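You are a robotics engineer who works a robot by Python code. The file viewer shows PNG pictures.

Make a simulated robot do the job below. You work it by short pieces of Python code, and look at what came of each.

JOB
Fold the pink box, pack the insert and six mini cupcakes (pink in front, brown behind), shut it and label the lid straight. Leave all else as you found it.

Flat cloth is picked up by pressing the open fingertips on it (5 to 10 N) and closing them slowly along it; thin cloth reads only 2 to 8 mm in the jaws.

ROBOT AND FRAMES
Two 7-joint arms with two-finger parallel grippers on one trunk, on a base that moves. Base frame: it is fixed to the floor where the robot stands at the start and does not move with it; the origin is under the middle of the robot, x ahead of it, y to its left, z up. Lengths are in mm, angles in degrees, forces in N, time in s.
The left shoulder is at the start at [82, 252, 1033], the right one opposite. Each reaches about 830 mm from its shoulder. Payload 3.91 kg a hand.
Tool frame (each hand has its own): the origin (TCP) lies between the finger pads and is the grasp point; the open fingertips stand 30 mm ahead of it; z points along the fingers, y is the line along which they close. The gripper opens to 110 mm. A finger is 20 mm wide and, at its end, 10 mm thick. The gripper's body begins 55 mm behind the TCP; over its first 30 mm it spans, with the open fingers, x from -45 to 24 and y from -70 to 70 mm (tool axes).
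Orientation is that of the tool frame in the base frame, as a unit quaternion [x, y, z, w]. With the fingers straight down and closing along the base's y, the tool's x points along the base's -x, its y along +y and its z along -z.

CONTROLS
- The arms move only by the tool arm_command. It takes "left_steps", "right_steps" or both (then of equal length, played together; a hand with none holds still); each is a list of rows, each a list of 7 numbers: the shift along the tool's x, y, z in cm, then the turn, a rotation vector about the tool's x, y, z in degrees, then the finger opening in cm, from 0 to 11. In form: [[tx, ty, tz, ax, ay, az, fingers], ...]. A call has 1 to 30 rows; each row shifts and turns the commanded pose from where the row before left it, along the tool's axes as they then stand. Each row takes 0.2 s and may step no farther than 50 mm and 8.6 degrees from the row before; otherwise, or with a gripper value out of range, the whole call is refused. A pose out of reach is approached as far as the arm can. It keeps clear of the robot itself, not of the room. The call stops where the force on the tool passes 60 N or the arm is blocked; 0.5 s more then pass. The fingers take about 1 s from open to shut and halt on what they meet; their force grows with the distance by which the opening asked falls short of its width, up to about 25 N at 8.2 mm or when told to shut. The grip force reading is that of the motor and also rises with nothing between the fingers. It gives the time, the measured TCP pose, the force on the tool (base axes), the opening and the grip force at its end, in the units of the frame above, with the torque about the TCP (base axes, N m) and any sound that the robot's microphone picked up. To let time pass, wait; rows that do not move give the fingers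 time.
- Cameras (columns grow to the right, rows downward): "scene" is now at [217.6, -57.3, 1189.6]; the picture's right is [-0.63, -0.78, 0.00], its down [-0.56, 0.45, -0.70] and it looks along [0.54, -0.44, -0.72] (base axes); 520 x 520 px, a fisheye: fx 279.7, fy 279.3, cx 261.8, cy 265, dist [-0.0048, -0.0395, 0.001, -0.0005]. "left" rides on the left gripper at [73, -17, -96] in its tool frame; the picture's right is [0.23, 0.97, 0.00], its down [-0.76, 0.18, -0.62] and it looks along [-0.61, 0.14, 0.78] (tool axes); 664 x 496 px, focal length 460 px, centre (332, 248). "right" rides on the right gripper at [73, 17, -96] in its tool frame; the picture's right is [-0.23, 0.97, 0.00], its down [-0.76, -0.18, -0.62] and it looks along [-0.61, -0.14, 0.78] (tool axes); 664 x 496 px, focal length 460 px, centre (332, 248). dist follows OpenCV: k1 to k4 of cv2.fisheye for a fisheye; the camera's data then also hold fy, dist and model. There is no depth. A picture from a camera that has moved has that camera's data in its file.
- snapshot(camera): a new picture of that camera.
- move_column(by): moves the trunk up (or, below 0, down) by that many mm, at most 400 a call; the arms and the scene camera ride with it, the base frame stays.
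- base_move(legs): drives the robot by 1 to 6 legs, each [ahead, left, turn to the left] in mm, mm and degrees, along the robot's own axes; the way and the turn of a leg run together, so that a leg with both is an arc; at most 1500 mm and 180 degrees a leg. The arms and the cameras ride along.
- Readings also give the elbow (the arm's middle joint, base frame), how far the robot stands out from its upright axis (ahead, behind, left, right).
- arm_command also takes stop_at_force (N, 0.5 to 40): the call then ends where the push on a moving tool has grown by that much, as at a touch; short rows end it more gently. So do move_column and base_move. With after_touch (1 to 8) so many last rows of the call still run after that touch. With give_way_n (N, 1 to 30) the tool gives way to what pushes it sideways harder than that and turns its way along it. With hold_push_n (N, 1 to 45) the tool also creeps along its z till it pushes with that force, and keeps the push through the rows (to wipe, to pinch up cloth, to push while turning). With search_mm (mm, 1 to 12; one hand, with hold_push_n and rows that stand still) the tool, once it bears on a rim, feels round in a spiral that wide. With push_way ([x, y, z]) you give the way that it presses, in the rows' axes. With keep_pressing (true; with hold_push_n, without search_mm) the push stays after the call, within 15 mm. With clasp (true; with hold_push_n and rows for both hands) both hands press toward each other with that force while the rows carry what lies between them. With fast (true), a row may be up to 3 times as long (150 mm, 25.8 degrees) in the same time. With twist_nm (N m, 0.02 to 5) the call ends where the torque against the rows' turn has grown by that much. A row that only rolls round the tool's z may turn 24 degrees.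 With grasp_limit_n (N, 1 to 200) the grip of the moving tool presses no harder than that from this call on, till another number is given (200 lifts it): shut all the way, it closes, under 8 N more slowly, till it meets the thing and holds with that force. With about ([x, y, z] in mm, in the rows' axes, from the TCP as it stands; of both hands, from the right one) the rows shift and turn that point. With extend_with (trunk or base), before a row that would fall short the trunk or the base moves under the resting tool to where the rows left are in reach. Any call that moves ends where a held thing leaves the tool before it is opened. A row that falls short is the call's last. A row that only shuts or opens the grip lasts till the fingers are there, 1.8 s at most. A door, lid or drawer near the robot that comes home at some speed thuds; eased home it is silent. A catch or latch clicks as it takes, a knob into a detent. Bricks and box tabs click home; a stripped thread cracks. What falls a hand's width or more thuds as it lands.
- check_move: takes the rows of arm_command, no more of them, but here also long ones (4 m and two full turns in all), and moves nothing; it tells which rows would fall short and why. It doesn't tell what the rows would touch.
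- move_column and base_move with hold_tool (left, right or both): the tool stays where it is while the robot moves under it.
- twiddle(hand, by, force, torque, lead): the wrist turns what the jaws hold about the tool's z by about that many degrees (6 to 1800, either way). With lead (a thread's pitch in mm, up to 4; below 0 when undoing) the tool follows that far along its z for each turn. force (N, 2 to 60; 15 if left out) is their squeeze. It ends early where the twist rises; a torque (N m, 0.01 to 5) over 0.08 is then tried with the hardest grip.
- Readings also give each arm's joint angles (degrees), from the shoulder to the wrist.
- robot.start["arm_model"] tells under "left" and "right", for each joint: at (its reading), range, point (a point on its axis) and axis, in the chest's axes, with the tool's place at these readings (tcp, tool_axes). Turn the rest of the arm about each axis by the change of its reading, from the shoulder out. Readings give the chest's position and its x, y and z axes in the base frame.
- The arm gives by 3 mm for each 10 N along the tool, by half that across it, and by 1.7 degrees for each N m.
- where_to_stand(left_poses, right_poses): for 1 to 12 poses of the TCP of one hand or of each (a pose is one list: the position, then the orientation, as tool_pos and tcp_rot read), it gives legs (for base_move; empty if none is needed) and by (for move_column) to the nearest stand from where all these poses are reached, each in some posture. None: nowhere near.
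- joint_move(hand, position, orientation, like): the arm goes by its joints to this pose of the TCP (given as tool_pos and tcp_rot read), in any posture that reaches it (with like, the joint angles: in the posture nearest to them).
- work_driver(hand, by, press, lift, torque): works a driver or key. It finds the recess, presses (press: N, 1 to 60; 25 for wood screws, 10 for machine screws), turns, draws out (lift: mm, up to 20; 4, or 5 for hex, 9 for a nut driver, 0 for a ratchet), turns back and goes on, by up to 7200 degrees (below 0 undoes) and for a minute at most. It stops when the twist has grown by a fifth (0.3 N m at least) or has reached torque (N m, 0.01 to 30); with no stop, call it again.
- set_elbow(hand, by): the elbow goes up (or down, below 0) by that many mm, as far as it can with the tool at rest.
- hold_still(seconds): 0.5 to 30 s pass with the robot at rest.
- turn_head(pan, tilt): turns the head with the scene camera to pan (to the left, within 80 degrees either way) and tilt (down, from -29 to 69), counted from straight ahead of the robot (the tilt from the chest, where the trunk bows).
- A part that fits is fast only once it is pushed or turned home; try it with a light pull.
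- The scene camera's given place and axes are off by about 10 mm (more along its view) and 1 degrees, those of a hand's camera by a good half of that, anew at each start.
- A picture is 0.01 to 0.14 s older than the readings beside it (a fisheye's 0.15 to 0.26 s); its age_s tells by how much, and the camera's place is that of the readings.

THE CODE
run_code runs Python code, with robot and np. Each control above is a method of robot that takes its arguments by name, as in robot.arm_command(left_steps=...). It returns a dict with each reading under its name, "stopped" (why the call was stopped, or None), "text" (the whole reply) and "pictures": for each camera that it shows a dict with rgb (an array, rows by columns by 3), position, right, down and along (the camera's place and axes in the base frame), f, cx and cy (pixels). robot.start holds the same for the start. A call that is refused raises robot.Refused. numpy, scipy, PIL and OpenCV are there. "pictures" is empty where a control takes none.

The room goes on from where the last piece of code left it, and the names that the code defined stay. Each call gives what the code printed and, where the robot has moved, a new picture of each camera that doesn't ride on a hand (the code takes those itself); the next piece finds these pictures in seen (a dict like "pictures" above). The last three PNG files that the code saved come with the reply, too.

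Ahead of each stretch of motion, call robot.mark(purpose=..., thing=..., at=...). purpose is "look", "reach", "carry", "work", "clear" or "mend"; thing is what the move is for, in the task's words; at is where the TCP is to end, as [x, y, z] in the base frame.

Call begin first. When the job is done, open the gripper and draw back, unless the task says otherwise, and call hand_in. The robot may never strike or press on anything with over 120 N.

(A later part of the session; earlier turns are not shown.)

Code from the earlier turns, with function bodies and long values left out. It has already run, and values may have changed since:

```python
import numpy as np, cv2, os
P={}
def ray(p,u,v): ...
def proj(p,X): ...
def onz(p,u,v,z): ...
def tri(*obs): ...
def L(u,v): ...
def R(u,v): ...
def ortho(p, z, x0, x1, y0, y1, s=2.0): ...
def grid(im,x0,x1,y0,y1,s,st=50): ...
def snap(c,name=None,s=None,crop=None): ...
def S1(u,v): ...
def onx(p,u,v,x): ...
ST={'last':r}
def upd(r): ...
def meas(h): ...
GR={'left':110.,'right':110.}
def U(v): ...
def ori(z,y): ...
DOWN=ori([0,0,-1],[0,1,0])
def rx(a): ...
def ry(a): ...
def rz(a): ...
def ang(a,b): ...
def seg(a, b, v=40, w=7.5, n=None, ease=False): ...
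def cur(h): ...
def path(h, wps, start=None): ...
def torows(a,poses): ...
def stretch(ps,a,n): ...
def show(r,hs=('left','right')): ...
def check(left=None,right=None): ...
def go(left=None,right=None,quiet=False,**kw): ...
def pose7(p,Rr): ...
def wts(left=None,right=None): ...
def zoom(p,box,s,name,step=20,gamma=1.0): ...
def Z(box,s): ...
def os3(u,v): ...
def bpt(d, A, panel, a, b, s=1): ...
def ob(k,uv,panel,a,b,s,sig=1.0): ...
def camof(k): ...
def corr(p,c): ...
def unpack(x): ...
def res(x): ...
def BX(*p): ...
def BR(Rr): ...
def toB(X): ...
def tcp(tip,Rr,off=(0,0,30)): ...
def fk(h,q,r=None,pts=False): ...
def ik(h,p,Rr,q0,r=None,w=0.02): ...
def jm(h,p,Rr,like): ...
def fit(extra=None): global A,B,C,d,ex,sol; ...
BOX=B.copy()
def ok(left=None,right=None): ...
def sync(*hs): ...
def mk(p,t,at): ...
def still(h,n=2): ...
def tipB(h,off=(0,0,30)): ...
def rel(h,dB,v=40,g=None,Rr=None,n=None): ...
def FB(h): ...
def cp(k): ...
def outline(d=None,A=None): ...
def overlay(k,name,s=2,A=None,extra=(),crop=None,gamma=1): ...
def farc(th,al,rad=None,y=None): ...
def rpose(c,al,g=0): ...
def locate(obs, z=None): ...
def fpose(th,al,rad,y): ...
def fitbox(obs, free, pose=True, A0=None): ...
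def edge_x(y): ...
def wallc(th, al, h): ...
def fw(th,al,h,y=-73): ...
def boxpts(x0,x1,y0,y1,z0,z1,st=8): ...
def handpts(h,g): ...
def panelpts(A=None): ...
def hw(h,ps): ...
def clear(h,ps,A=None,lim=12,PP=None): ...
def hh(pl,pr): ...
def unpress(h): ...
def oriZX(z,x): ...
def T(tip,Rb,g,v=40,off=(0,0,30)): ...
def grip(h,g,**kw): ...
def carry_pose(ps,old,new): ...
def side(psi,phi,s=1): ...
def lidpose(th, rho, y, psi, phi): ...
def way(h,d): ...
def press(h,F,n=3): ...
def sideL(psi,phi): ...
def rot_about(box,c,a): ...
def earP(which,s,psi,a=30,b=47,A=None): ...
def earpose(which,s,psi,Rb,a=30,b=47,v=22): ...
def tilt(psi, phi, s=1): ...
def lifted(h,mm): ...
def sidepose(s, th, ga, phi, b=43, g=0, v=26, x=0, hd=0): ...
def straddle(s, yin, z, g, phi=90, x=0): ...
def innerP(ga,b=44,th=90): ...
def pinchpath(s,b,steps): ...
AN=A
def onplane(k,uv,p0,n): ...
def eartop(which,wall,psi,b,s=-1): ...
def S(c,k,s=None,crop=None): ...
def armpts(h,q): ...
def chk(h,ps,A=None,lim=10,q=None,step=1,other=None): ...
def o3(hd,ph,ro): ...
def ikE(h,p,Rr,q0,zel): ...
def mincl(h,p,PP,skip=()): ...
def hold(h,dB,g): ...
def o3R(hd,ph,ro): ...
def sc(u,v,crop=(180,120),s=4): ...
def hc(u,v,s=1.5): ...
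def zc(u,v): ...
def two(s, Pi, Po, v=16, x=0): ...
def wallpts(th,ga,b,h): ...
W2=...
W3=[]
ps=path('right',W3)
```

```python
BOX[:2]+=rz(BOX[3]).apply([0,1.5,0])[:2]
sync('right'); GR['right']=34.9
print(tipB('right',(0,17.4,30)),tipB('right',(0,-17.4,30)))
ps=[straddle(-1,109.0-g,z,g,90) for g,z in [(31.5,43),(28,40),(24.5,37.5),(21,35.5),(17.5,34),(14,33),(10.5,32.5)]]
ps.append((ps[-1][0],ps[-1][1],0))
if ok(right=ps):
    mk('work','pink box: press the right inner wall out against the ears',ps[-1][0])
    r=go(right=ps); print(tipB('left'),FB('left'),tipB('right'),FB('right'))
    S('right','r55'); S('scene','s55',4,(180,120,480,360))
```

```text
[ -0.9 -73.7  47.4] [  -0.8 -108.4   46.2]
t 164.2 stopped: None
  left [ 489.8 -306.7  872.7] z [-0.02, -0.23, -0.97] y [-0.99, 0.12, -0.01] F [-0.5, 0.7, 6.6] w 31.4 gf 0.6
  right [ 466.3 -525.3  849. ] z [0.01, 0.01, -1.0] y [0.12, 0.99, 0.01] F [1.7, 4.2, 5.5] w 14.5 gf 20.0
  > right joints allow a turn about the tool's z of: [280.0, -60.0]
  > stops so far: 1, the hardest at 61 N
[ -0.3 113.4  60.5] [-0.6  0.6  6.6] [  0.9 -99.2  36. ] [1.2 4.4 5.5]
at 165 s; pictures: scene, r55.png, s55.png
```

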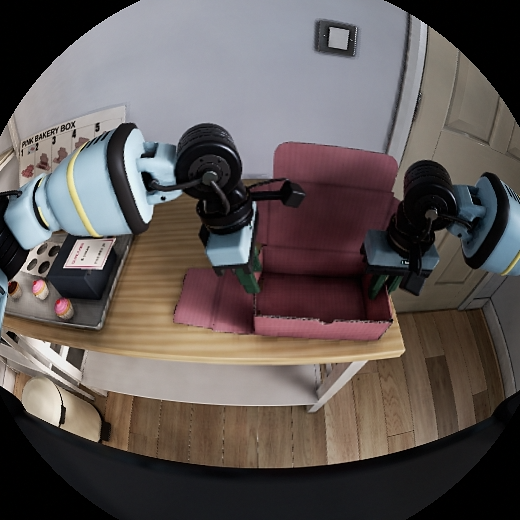

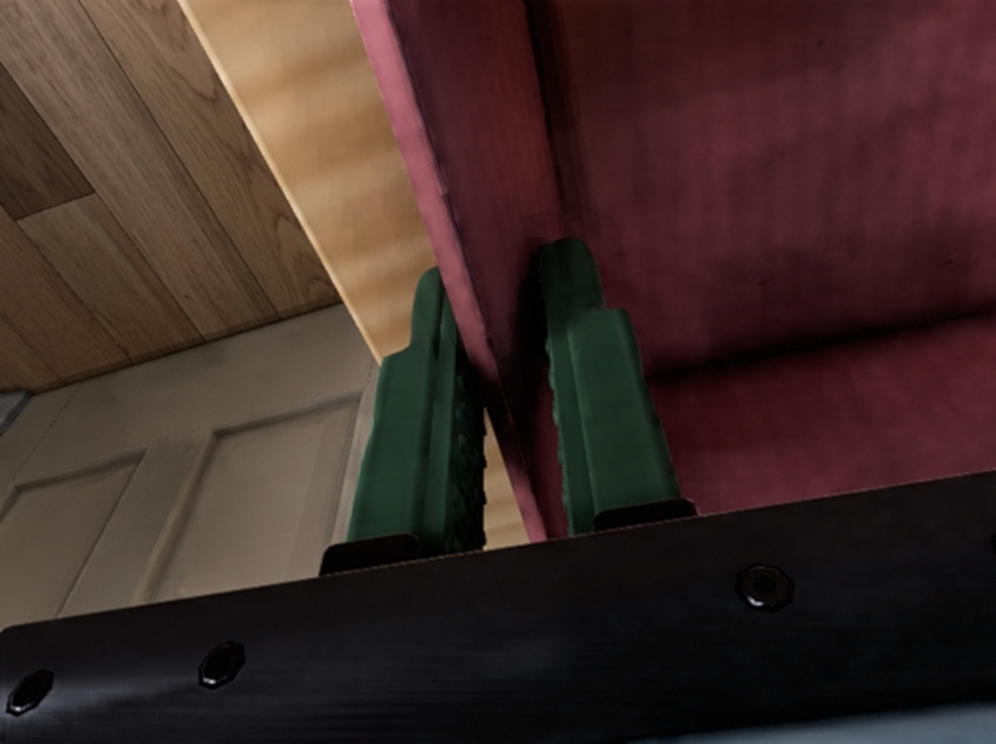

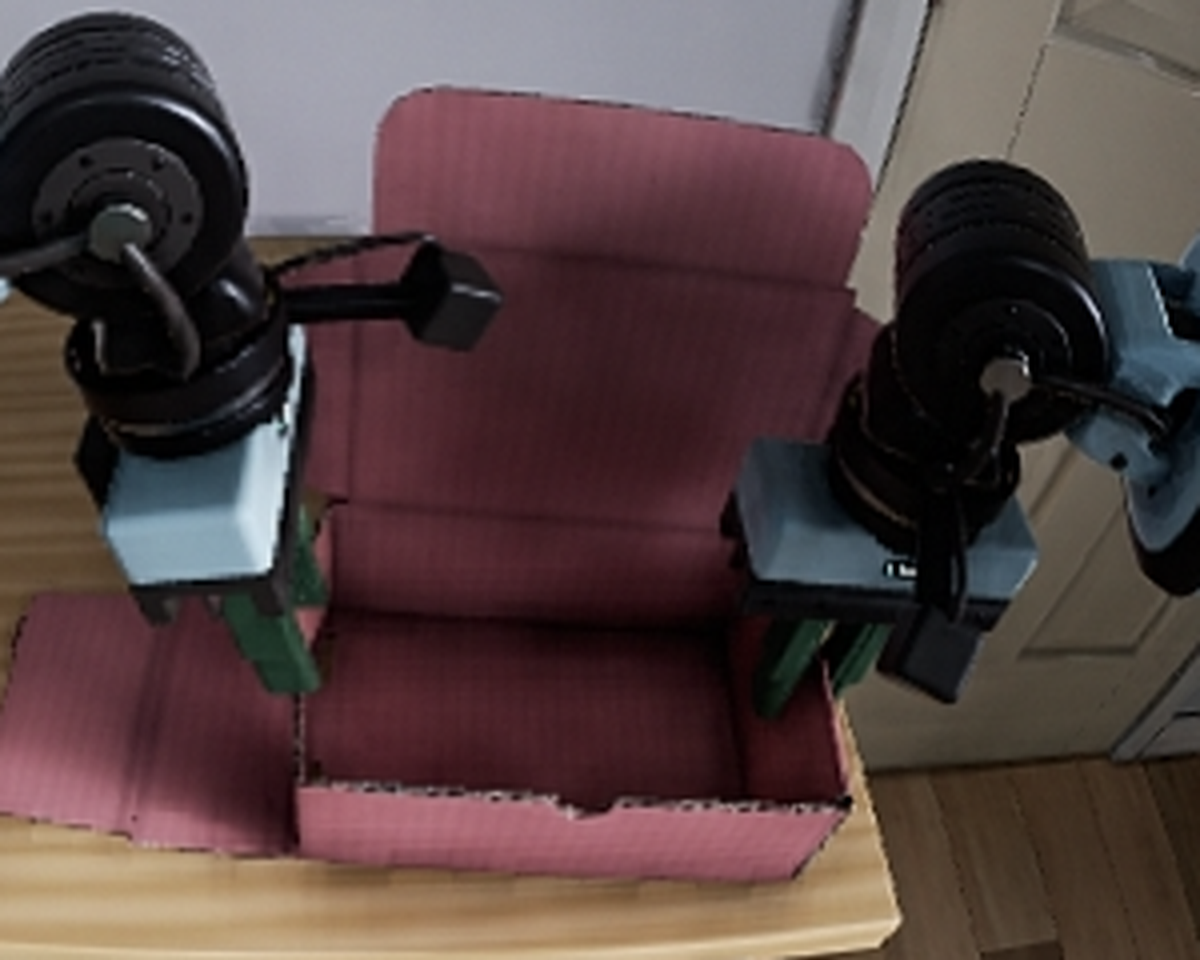

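```python
A={**AN,'outR':90,'strR':80,'innR':87,'beR':90,'feR':90,'back':87.5,'front':88.5}
overlay('r55','o1',3.2,A,crop=(200,0,500,380),gamma=0.5)
zoom(P['r55'],(200,0,500,380),3.2,'o2',gamma=0.45)
zoom(P['s55'],(340,255,410,345),11,'o3',step=10,gamma=0.55)
```

```text
at 165 s; pictures: o1.png, o2.png, o3.png
```

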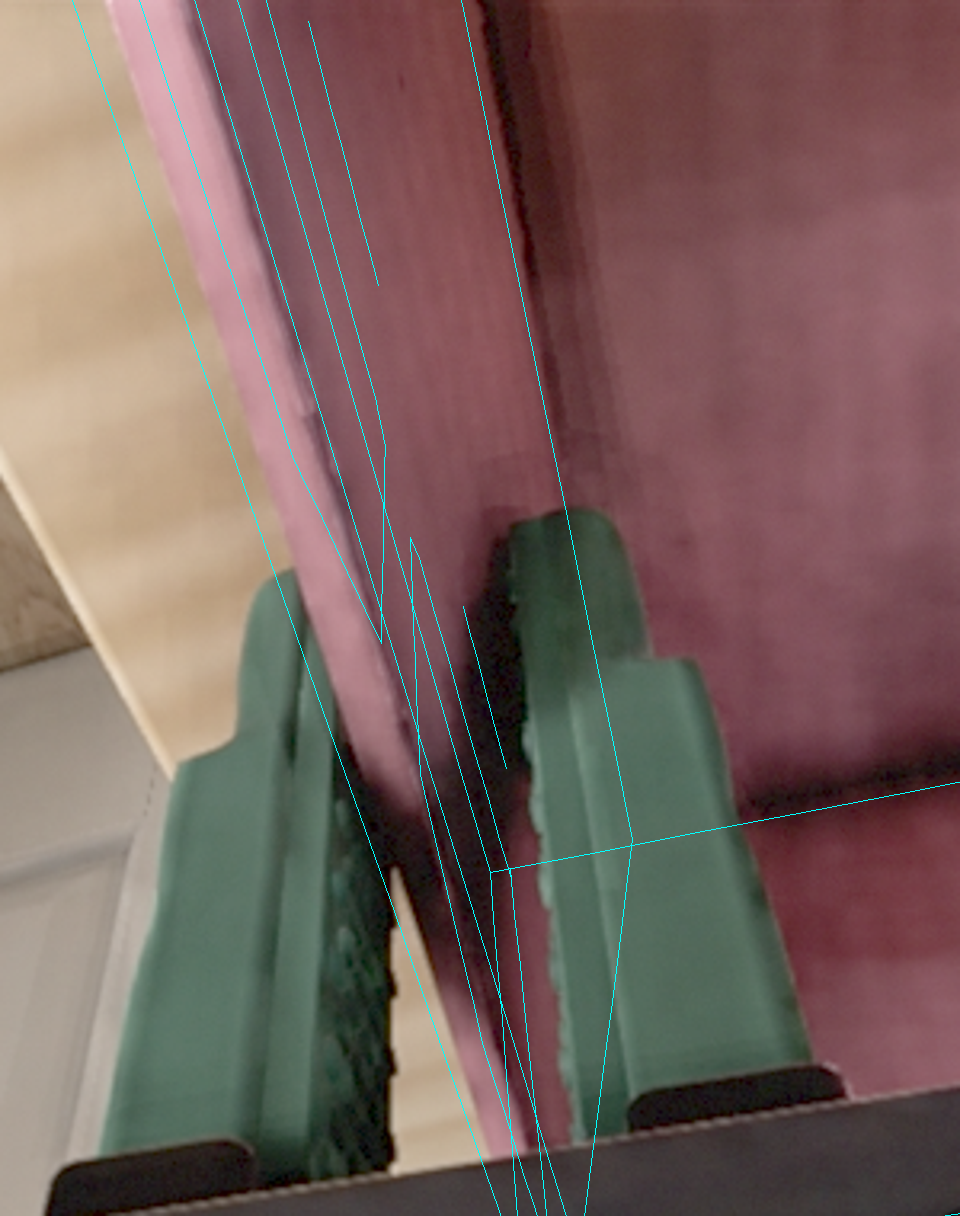

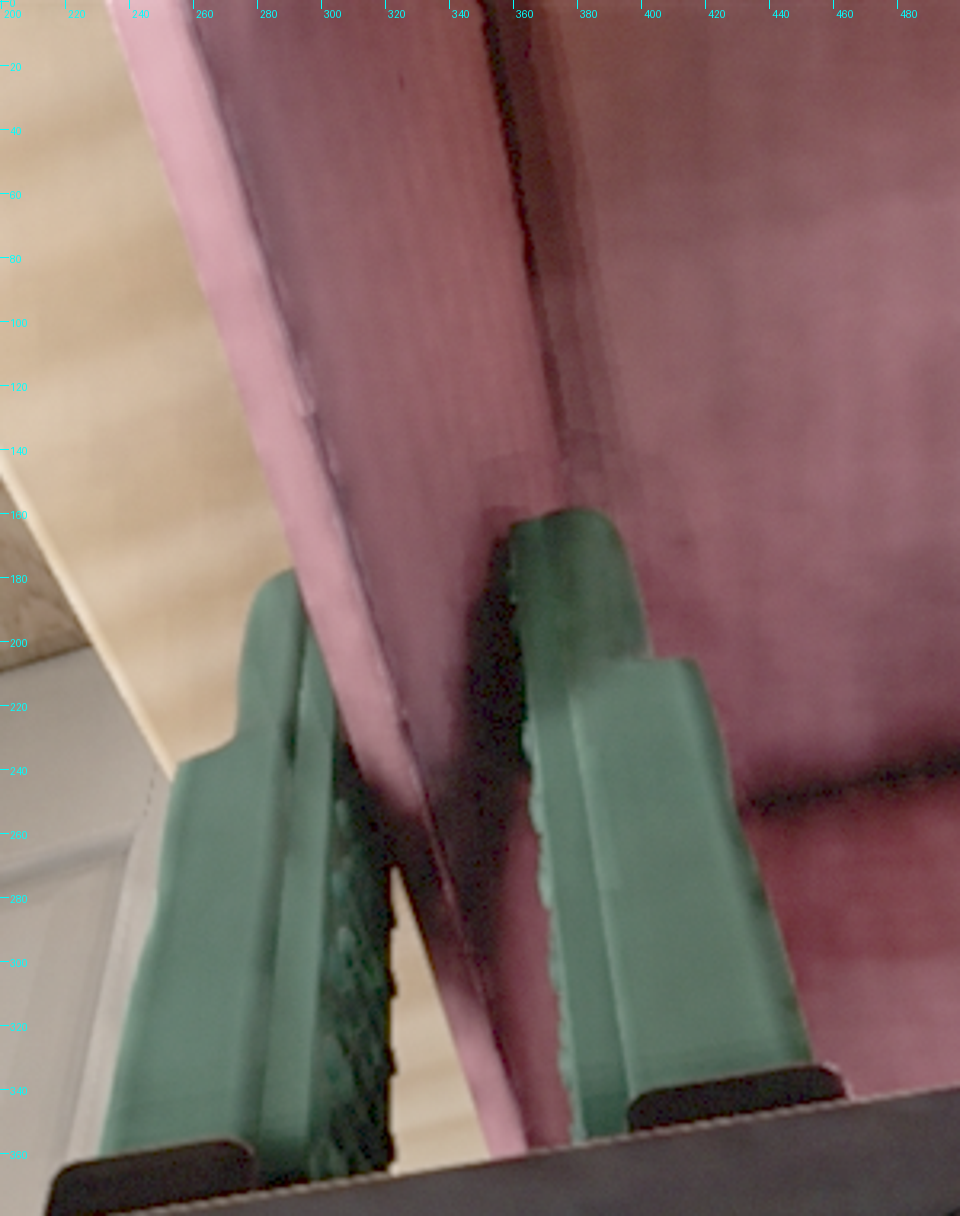

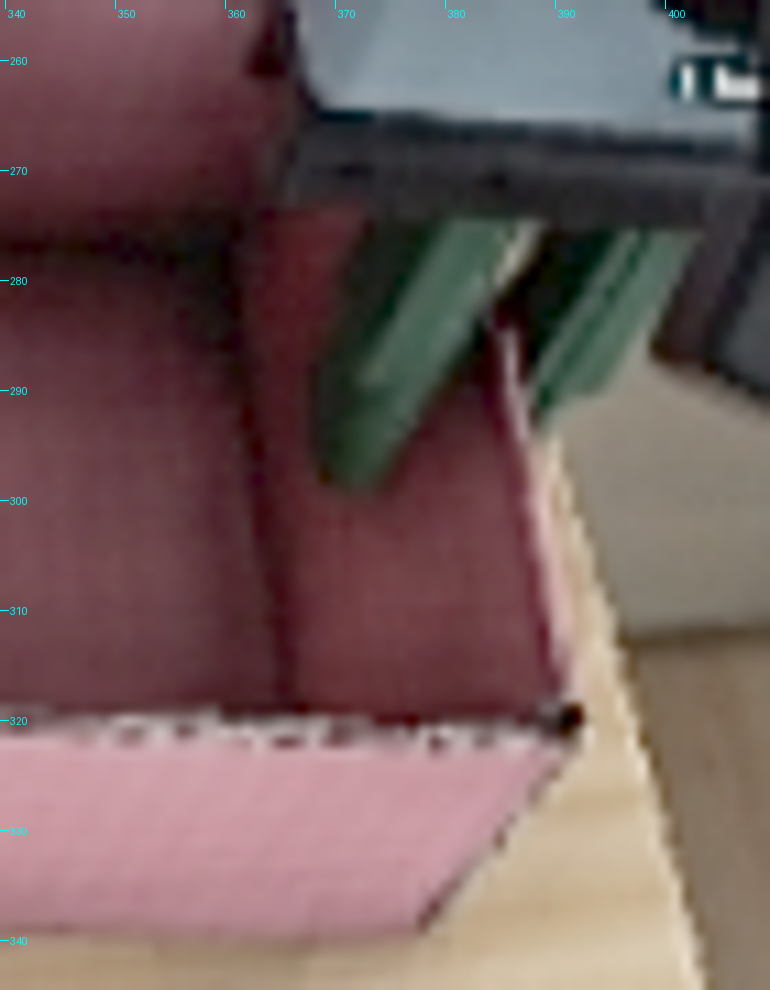

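```python
Zv=np.array([0,0,1.])
for nm,uv,z in [('strip out',(233,0),68),('strip out',(292,175),68),('strip in',(258,0),70),('strip in',(311,170),70),('foot',(351,0),1),('foot',(364,80),1),('foot',(375,145),3),('back base',(440,249),0),('back base',(495,238),0)]:
    print(nm,onplane('r55',uv,(0,0,z),Zv))
for nm,uv,z in [('strip out',(200,3),68),('strip out',(267,185),68),('strip in',(217,3),71),('strip in',(278,185),71)]:
    print('54',nm,onplane('r54',uv,(0,0,z),Zv))
S('left','l55')
obs=[('l55',hc(331,139),'base','sa+sl','sy',1)]
overlay('l55','o1',1.8,{**AN,'back':87.5,'front':88.5})
zoom(P['r51'],(250,0,400,180),5,'o2',step=10)
```

```text
strip out [ -64.5 -106.3   68. ]
strip out [ -26.5 -106.4   68. ]
strip in [ -63.7 -101.5   70. ]
strip in [ -27.7 -101.4   70. ]
foot [-46.5 -84.4   1. ]
foot [-20.8 -85.3   1. ]
foot [  3.5 -86.    3. ]
back base [ 63.5 -66.4   0. ]
back base [ 63.4 -41.6   0. ]
54 strip out [ -64.3 -108.6   68. ]
54 strip out [ -19.6 -108.8   68. ]
54 strip in [ -63.9 -104.5   71. ]
54 strip in [ -20.5 -105.3   71. ]
at 167 s; pictures: l55.png, o1.png, o2.png
```

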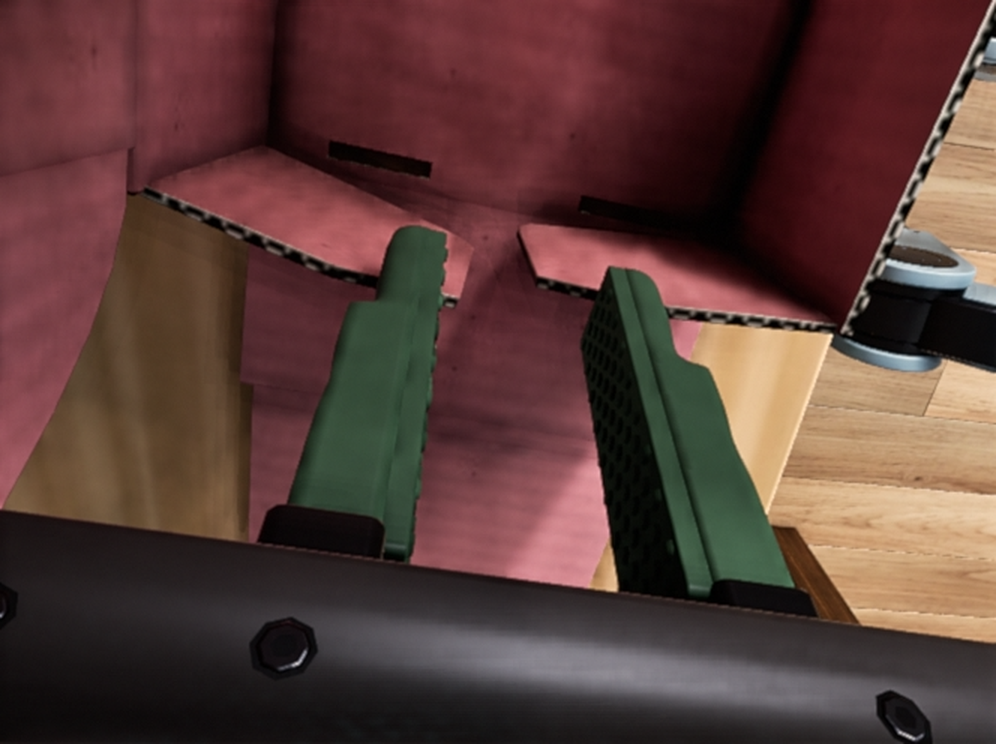

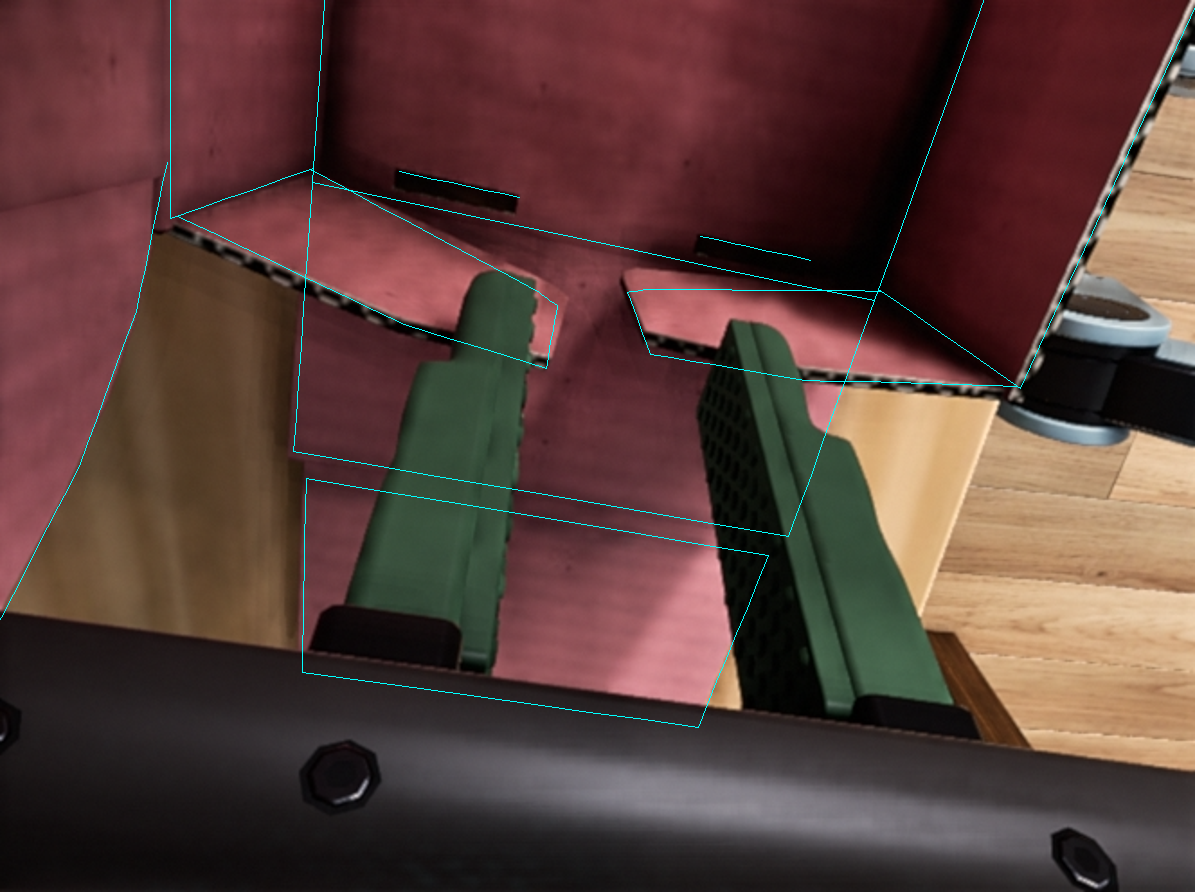

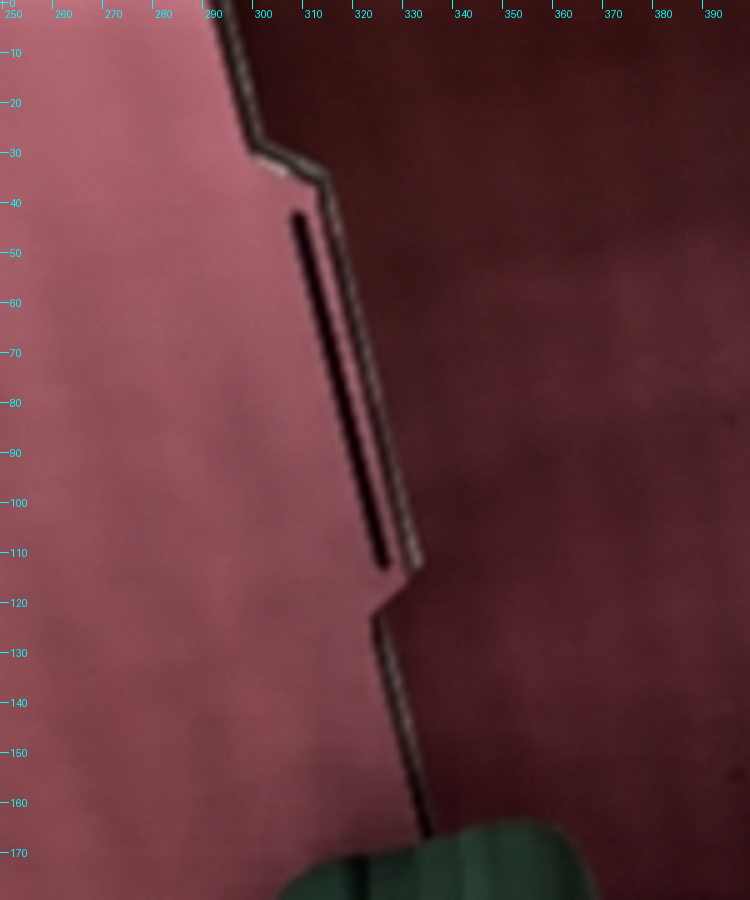

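```python
BOX[:2]+=rz(BOX[3]).apply([0,1.2,0])[:2]
ps=rel('right',(0,0,-18),n=8)
if ok(right=ps):
    mk('work','pink box: press the right inner wall down into its slots',ps[-1][0])
    r=go(right=ps+[ps[-1]]); print(tipB('left'),FB('left'),tipB('right'),FB('right'))
    S('right','r56'); S('scene','s56',4,(180,120,480,360)); zoom(P['r56'],(200,0,500,380),3.2,'o2',gamma=0.45)
```

```text
t 168.8 stopped: None
  left [ 490.3 -307.4  872.5] z [-0.01, -0.23, -0.97] y [-0.99, 0.12, -0.02] F [2.6, 0.9, 4.7] w 30.8 gf 0.2
  right [ 465.6 -528.4  844.9] z [0.01, -0.0, -1.0] y [0.12, 0.99, 0.0] F [-3.6, -6.6, 34.6] w 8.7 gf 24.8
  > right joints allow a turn about the tool's z of: [280.0, -60.0]
  > stops so far: 1, the hardest at 61 N
[  0.4 111.5  60.3] [2.5 1.2 4.7] [   0.8 -103.9   31.9] [-2.8 -7.  34.6]
at 169 s; pictures: scene, r56.png, s56.png, o2.png
```

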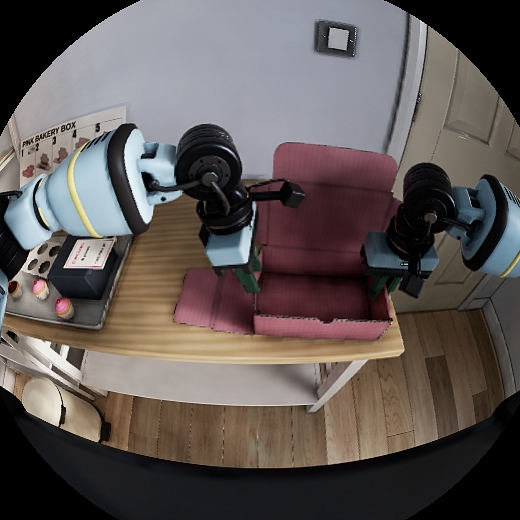

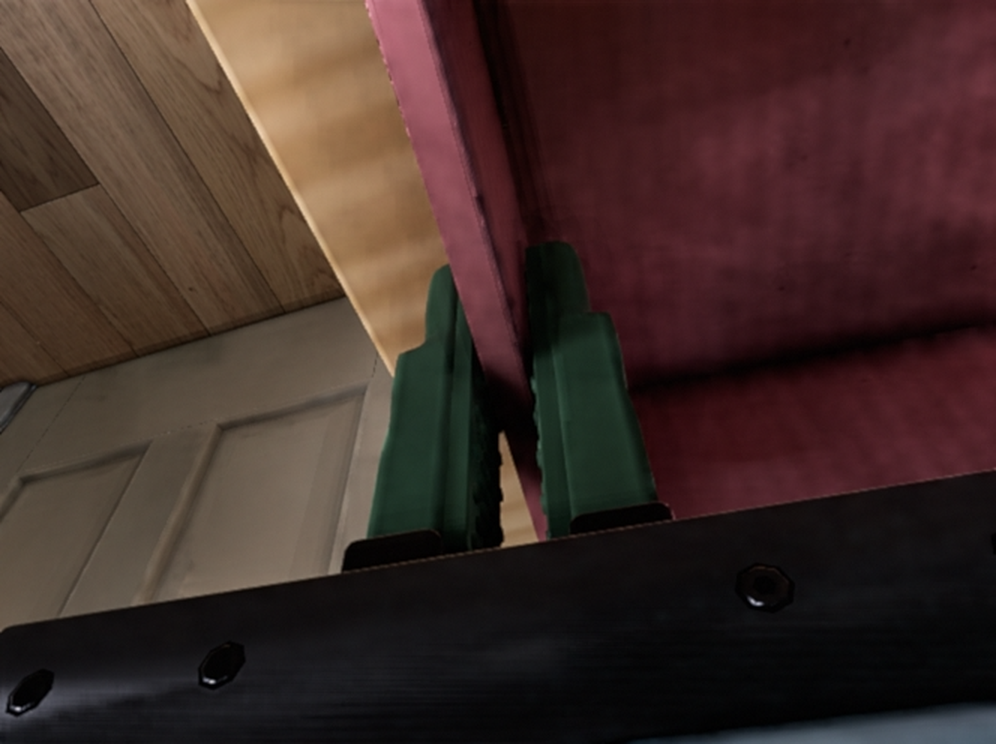

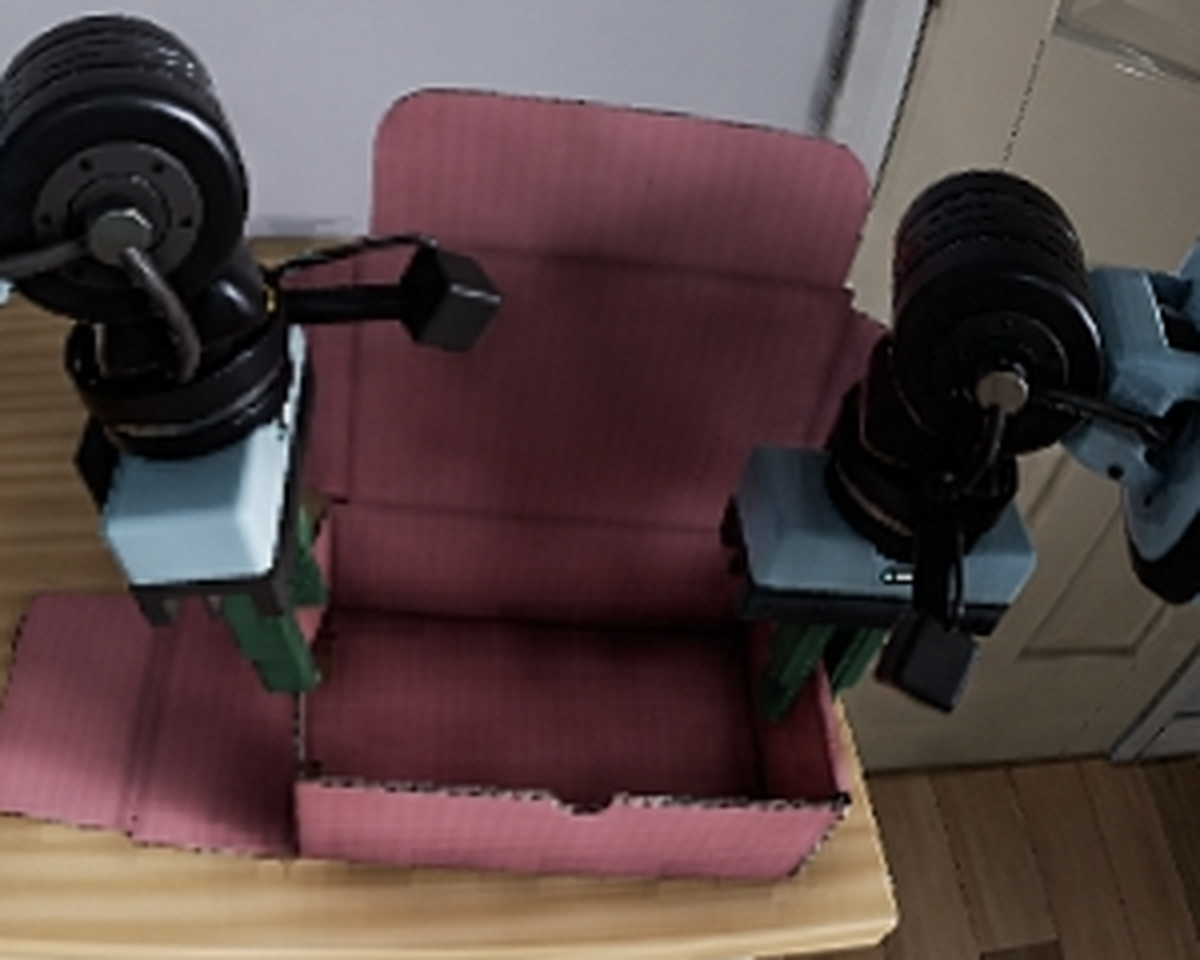

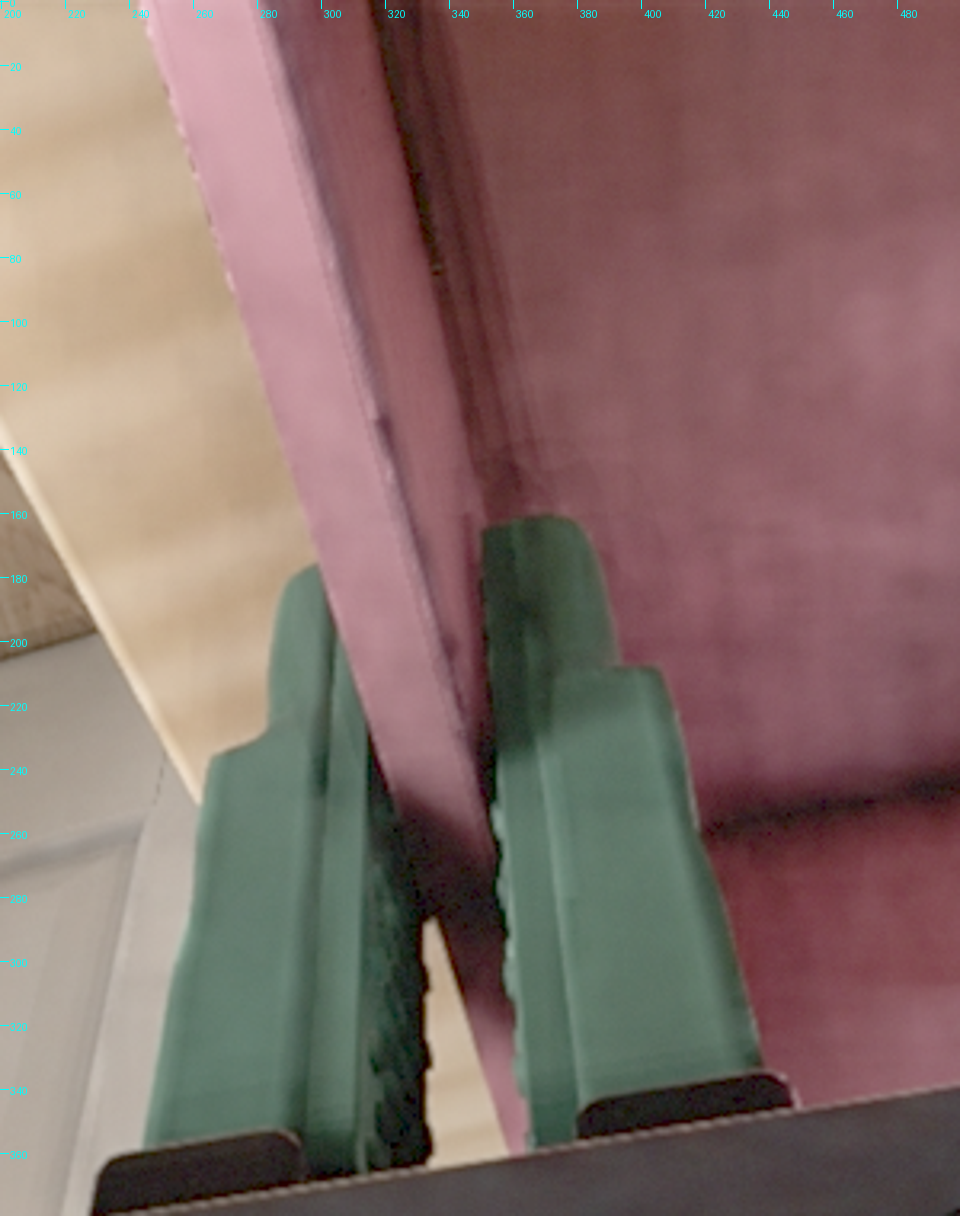

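```python
print(ST['last']['text']); print([k for k in ST['last'].keys()])
for nm,uv,z in [('strip out',(244,0),68),('strip out',(299,175),68),('strip in',(283,0),69),('strip in',(327,170),69),('foot',(315,0),1),('foot',(334,80),1),('foot',(345,135),3),('speck',(336,83),0),('speck',(330,57),0)]:
    print(nm,onplane('r56',uv,(0,0,z),Zv))
zoom(P['r56'],(280,0,380,160),7,'o1',step=10,gamma=0.4)
```

```text
time: 168.8
left_tool_pos: [490.3, -307.4, 872.5]
left_tcp_rot: [-0.657, 0.745, -0.083, -0.082]
left_wrist_force: [2.6, 0.9, 4.7]
left_ft_torque: [-0.02, -0.05, 0.05]
left_gripper_width: 30.8
left_gripper_force: 0.2
left_joint angles: [125.8, 22.3, -88.6, 99.2, -84.5, 78.9, -17.8]
left_elbow: [411.6, 34.6, 1046.8]
right_tool_pos: [465.6, -528.4, 844.9]
right_tcp_rot: [0.058, 0.998, 0.0, 0.006]
right_wrist_force: [-3.6, -6.6, 34.6]
right_ft_torque: [-0.26, 0.1, -0.14]
right_gripper_width: 8.7
right_gripper_force: 24.8
right_joint angles: [124.8, 47.4, -91.3, 113.3, -90.3, 88.9, -109.9]
right_elbow: [299.7, -793.6, 1038.8]
right joints allow a turn about the tool's z of: [280.0, -60.0]
trunk travel left (down, up): [-295.0, 220.0]
robot x, y, heading: [-7.1, -298.6, -2.6]
stands out: [554.0, 318.0, 409.0, 541.0]
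chest position: [55.9, -302.4, 1045.4]
chest axes: [[0.8305, -0.0362, -0.5558], [0.0434, 0.9991, -0.0003], [0.5553, -0.0239, 0.8313]]
head pan, tilt: [0.0, 50.0]
stops so far: 1, the hardest at 61 N
['stopped', 'text', 'time', 'left_tool_pos', 'left_tcp_rot', 'left_wrist_force', 'left_ft_torque', 'left_gripper_width', 'left_gripper_force', 'left_joint angles', 'left_elbow', 'right_tool_pos', 'right_tcp_rot', 'right_wrist_force', 'right_ft_torque', 'right_gripper_width', 'right_gripper_force', 'right_joint angles', 'right_elbow', "right joints allow a turn about the tool's z of", 'trunk travel left (down, up)', 'robot x, y, heading', 'stands out', 'chest position', 'chest axes', 'head pan, tilt', 'stops so far', 'pictures']
strip out [ -64.2 -108.2   68. ]
strip out [ -28.6 -108.6   68. ]
strip in [ -62.8 -101.5   69. ]
strip in [ -28.8 -102.2   69. ]
foot [ -49.1 -100.7    1. ]
foot [ -24.2 -100.7    1. ]
foot [  -4.8 -101.4    3. ]
speck [ -22.7 -100.4    0. ]
speck [ -31.5 -100.3    0. ]
at 169 s; pictures: o1.png
```

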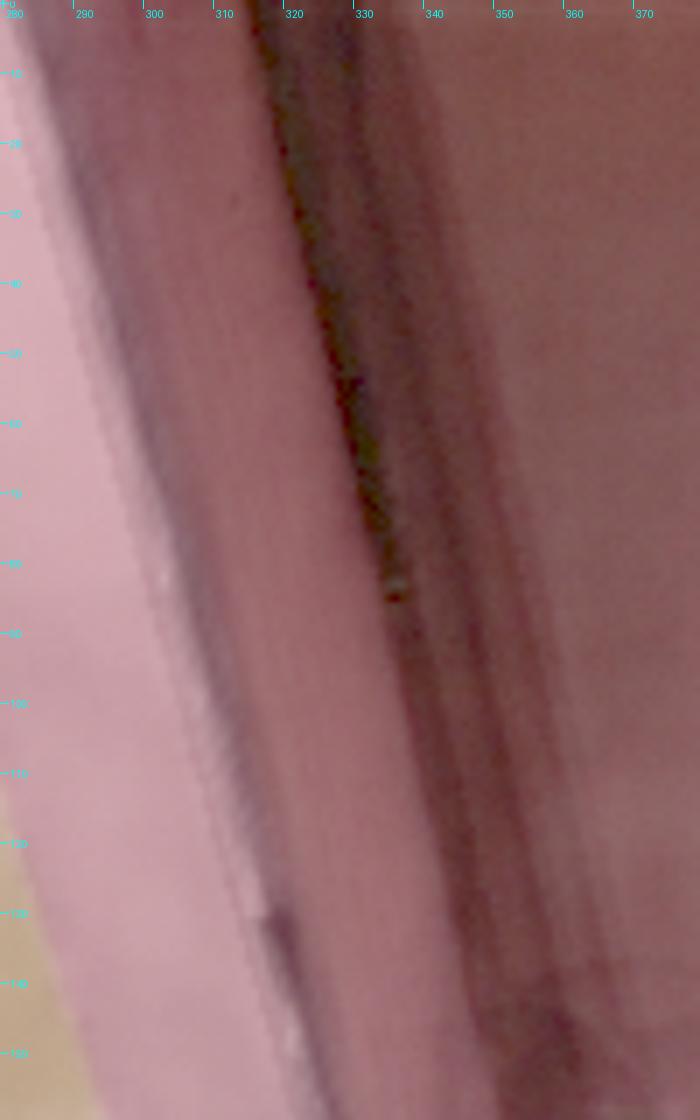

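```python
ps=rel('right',(0,-0.8,-7),n=5)
mk('work','pink box: press the right inner wall down into its slots',ps[-1][0])
r=go(right=ps+[ps[-1]]*2); print(tipB('left'),FB('left'),tipB('right'),FB('right'))
S('right','r57'); zoom(P['r57'],(200,0,500,380),3.2,'o2',gamma=0.45)
print(r['text'][-300:])
```

```text
t 170.2 stopped: None
  left [ 490.2 -307.1  872.5] z [-0.02, -0.23, -0.97] y [-0.99, 0.12, -0.01] F [2.9, 0.4, 4.5] w 30.9 gf 0.2
  right [ 467.  -529.1  837.6] z [0.02, 0.0, -1.0] y [0.11, 0.99, 0.0] F [-4.7, -3.9, 35.9] w 8.4 gf 24.8
  > right joints allow a turn about the tool's z of: [280.0, -60.0]
  > stops so far: 1, the hardest at 61 N
[  0.2 111.9  60.3] [2.8 0.7 4.5] [   2.3 -104.4   24.6] [-4.2 -4.4 35.9]
): [-295.0, 220.0]
robot x, y, heading: [-7.2, -298.5, -2.6]
stands out: [554.0, 318.0, 410.0, 541.0]
chest position: [55.9, -302.2, 1045.3]
chest axes: [[0.8305, -0.0363, -0.5558], [0.0433, 0.9991, -0.0005], [0.5553, -0.0237, 0.8313]]
head pan, tilt: [0.0, 50.0]
stops so far: 1, the hardest at 61 N
at 170 s; pictures: scene, r57.png, o2.png
```

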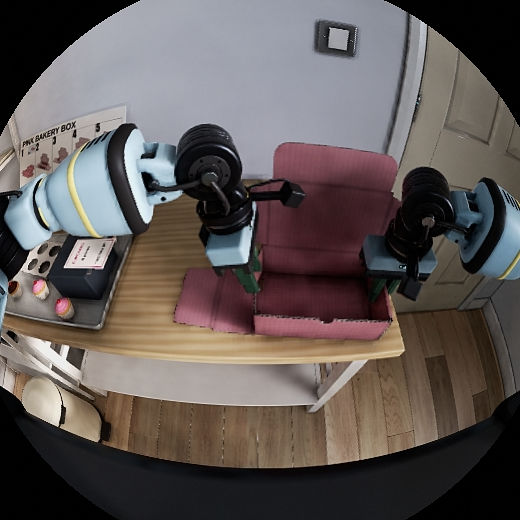

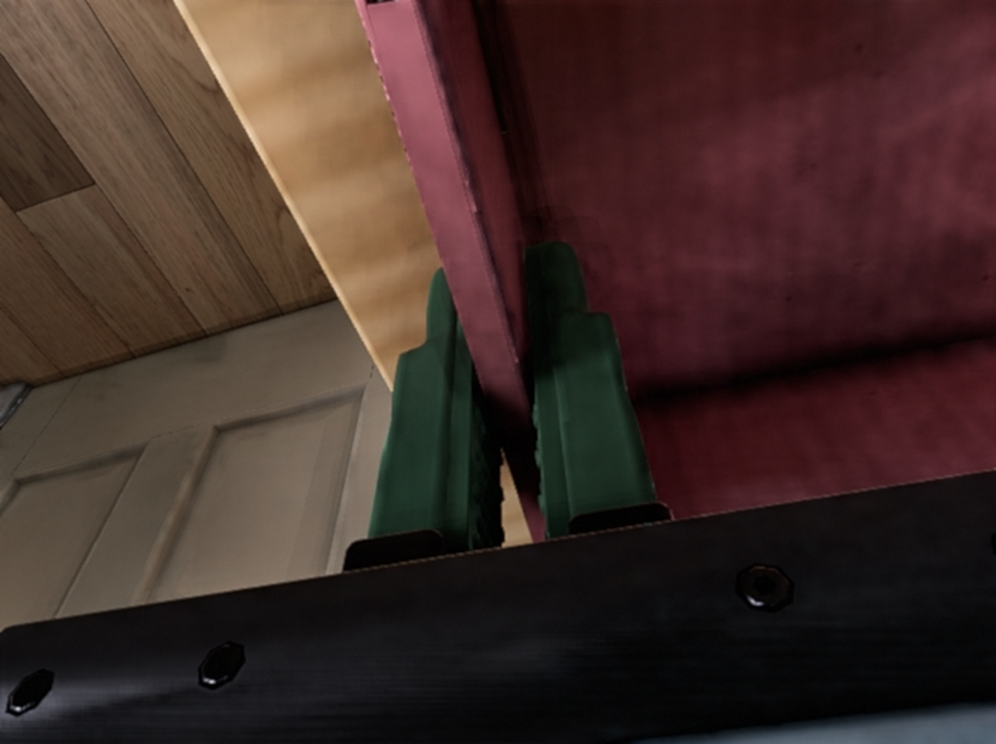

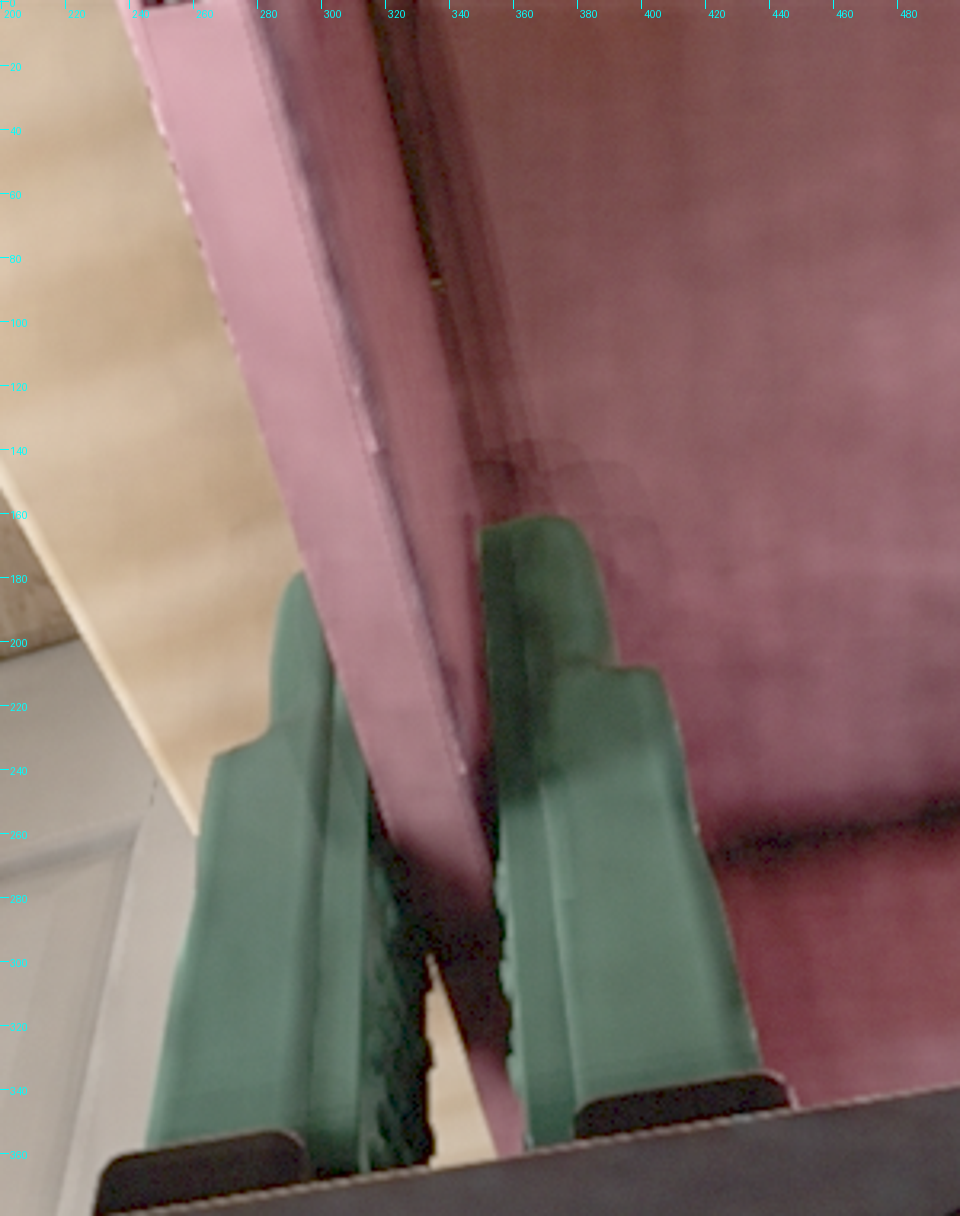

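```python
lifted('right',17)
def palm(s,yc,x,z,t,g,v=6): 
    return T((x,s*yc,z),ry(-t)*DOWN,g,v)
print((ry(-32)*DOWN).apply([0,0,1]))
m=meas('right'); p1=(m[0]+[0,0,-3],m[1],0); 
ps=seg(cur('right'),p1,n=2)+[(p1[0],p1[1],6.5)]
WP=[palm(-1,104.2,8,20,16,6.5,8),palm(-1,104.2,15,14,32,6.5,8)]
ps+=path('right',WP,start=ps[-1]); print(len(ps))
A={**AN,'outR':90,'strR':60,'innR':120,'beR':90,'feR':90}
chk('right',ps[2:],A,other=cur('left'),step=2); e=ps[-1]; print('edge',toB(e[0]+e[1].apply([24,0,-55.6])),ok(right=ps))
```

```text
[ 0.5  0.  -0.8]
9
0 [   2. -104.   22.] {'fing-feR': 3, 'fing-beR': 3, 'fing-outR': 1, 'fing-innR': 1} zmin 21 q [124, 47, -92, 113, -91, 88, -110] 0.0 elb [299, -790, 1034] wr [464, -529, 1025] ('hh', 78)
2 [   6. -104.   20.] {'fing-feR': 2, 'fing-beR': 2, 'fing-outR': 1, 'fing-innR': 1} zmin 18 q [124, 50, -93, 121, -102, 85, -104] 0.0 elb [289, -799, 1032] wr [430, -525, 1019] ('hh', 77)
4 [  10. -104.   18.] {'fing-feR': 3, 'fing-beR': 2, 'fing-outR': 1, 'fing-innR': 1, 'body-innR': 8} zmin 14 q [122, 52, -94, 128, -115, 83, -98] 0.0 elb [281, -806, 1026] wr [396, -521, 1006] ('hh', 76)
6 [  15. -104.   14.] {'fing-feR': 2, 'fing-beR': 2, 'fing-outR': 1, 'fing-innR': 1, 'body-feR': 8, 'body-outR': 2, 'body-innR': 1} zmin 9 q [120, 53, -96, 133, -130, 83, -91] 0.0 elb [275, -811, 1015] wr [364, -517, 984] ('hh', 83)
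edge [ -50.7 -104.2   73.9] True
at 170 s; pictures: scene
```

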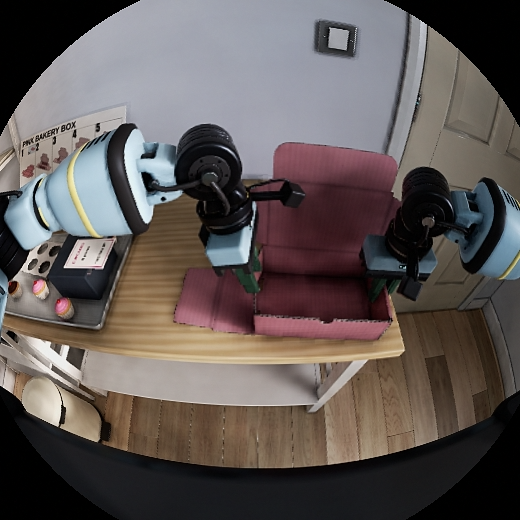

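```python
mk('work','pink box: press the right inner wall\'s top down',ps[-1][0])
r=go(right=ps); print(tipB('left'),FB('left'),tipB('right'),FB('right'),'edge',tipB('right',(24,0,-55.6)))
S('right','r58'); S('scene','s58',4,(180,120,480,360)); overlay('r58','o1',1.8,A,gamma=.6)
```

```text
t 172.6 stopped: None
  left [ 490.5 -307.5  872.6] z [-0.02, -0.23, -0.97] y [-0.99, 0.12, -0.01] F [0.4, 0.2, 6.6] w 31.1 gf 0.1
  right [ 462.7 -527.4  827.4] z [0.52, -0.05, -0.85] y [0.11, 0.99, 0.0] F [-2.1, -0.6, 8.3] w 9.0 gf 6.6
  > right joints allow a turn about the tool's z of: [300.0, -100.0]
  > stops so far: 1, the hardest at 61 N
[  0.4 111.4  60.4] [0.4 0.2 6.6] [  13.  -103.1   18.8] [-2.  -0.8  8.3] edge [ -52.  -103.6   79.4]
at 173 s; pictures: scene, r58.png, s58.png, o1.png
```

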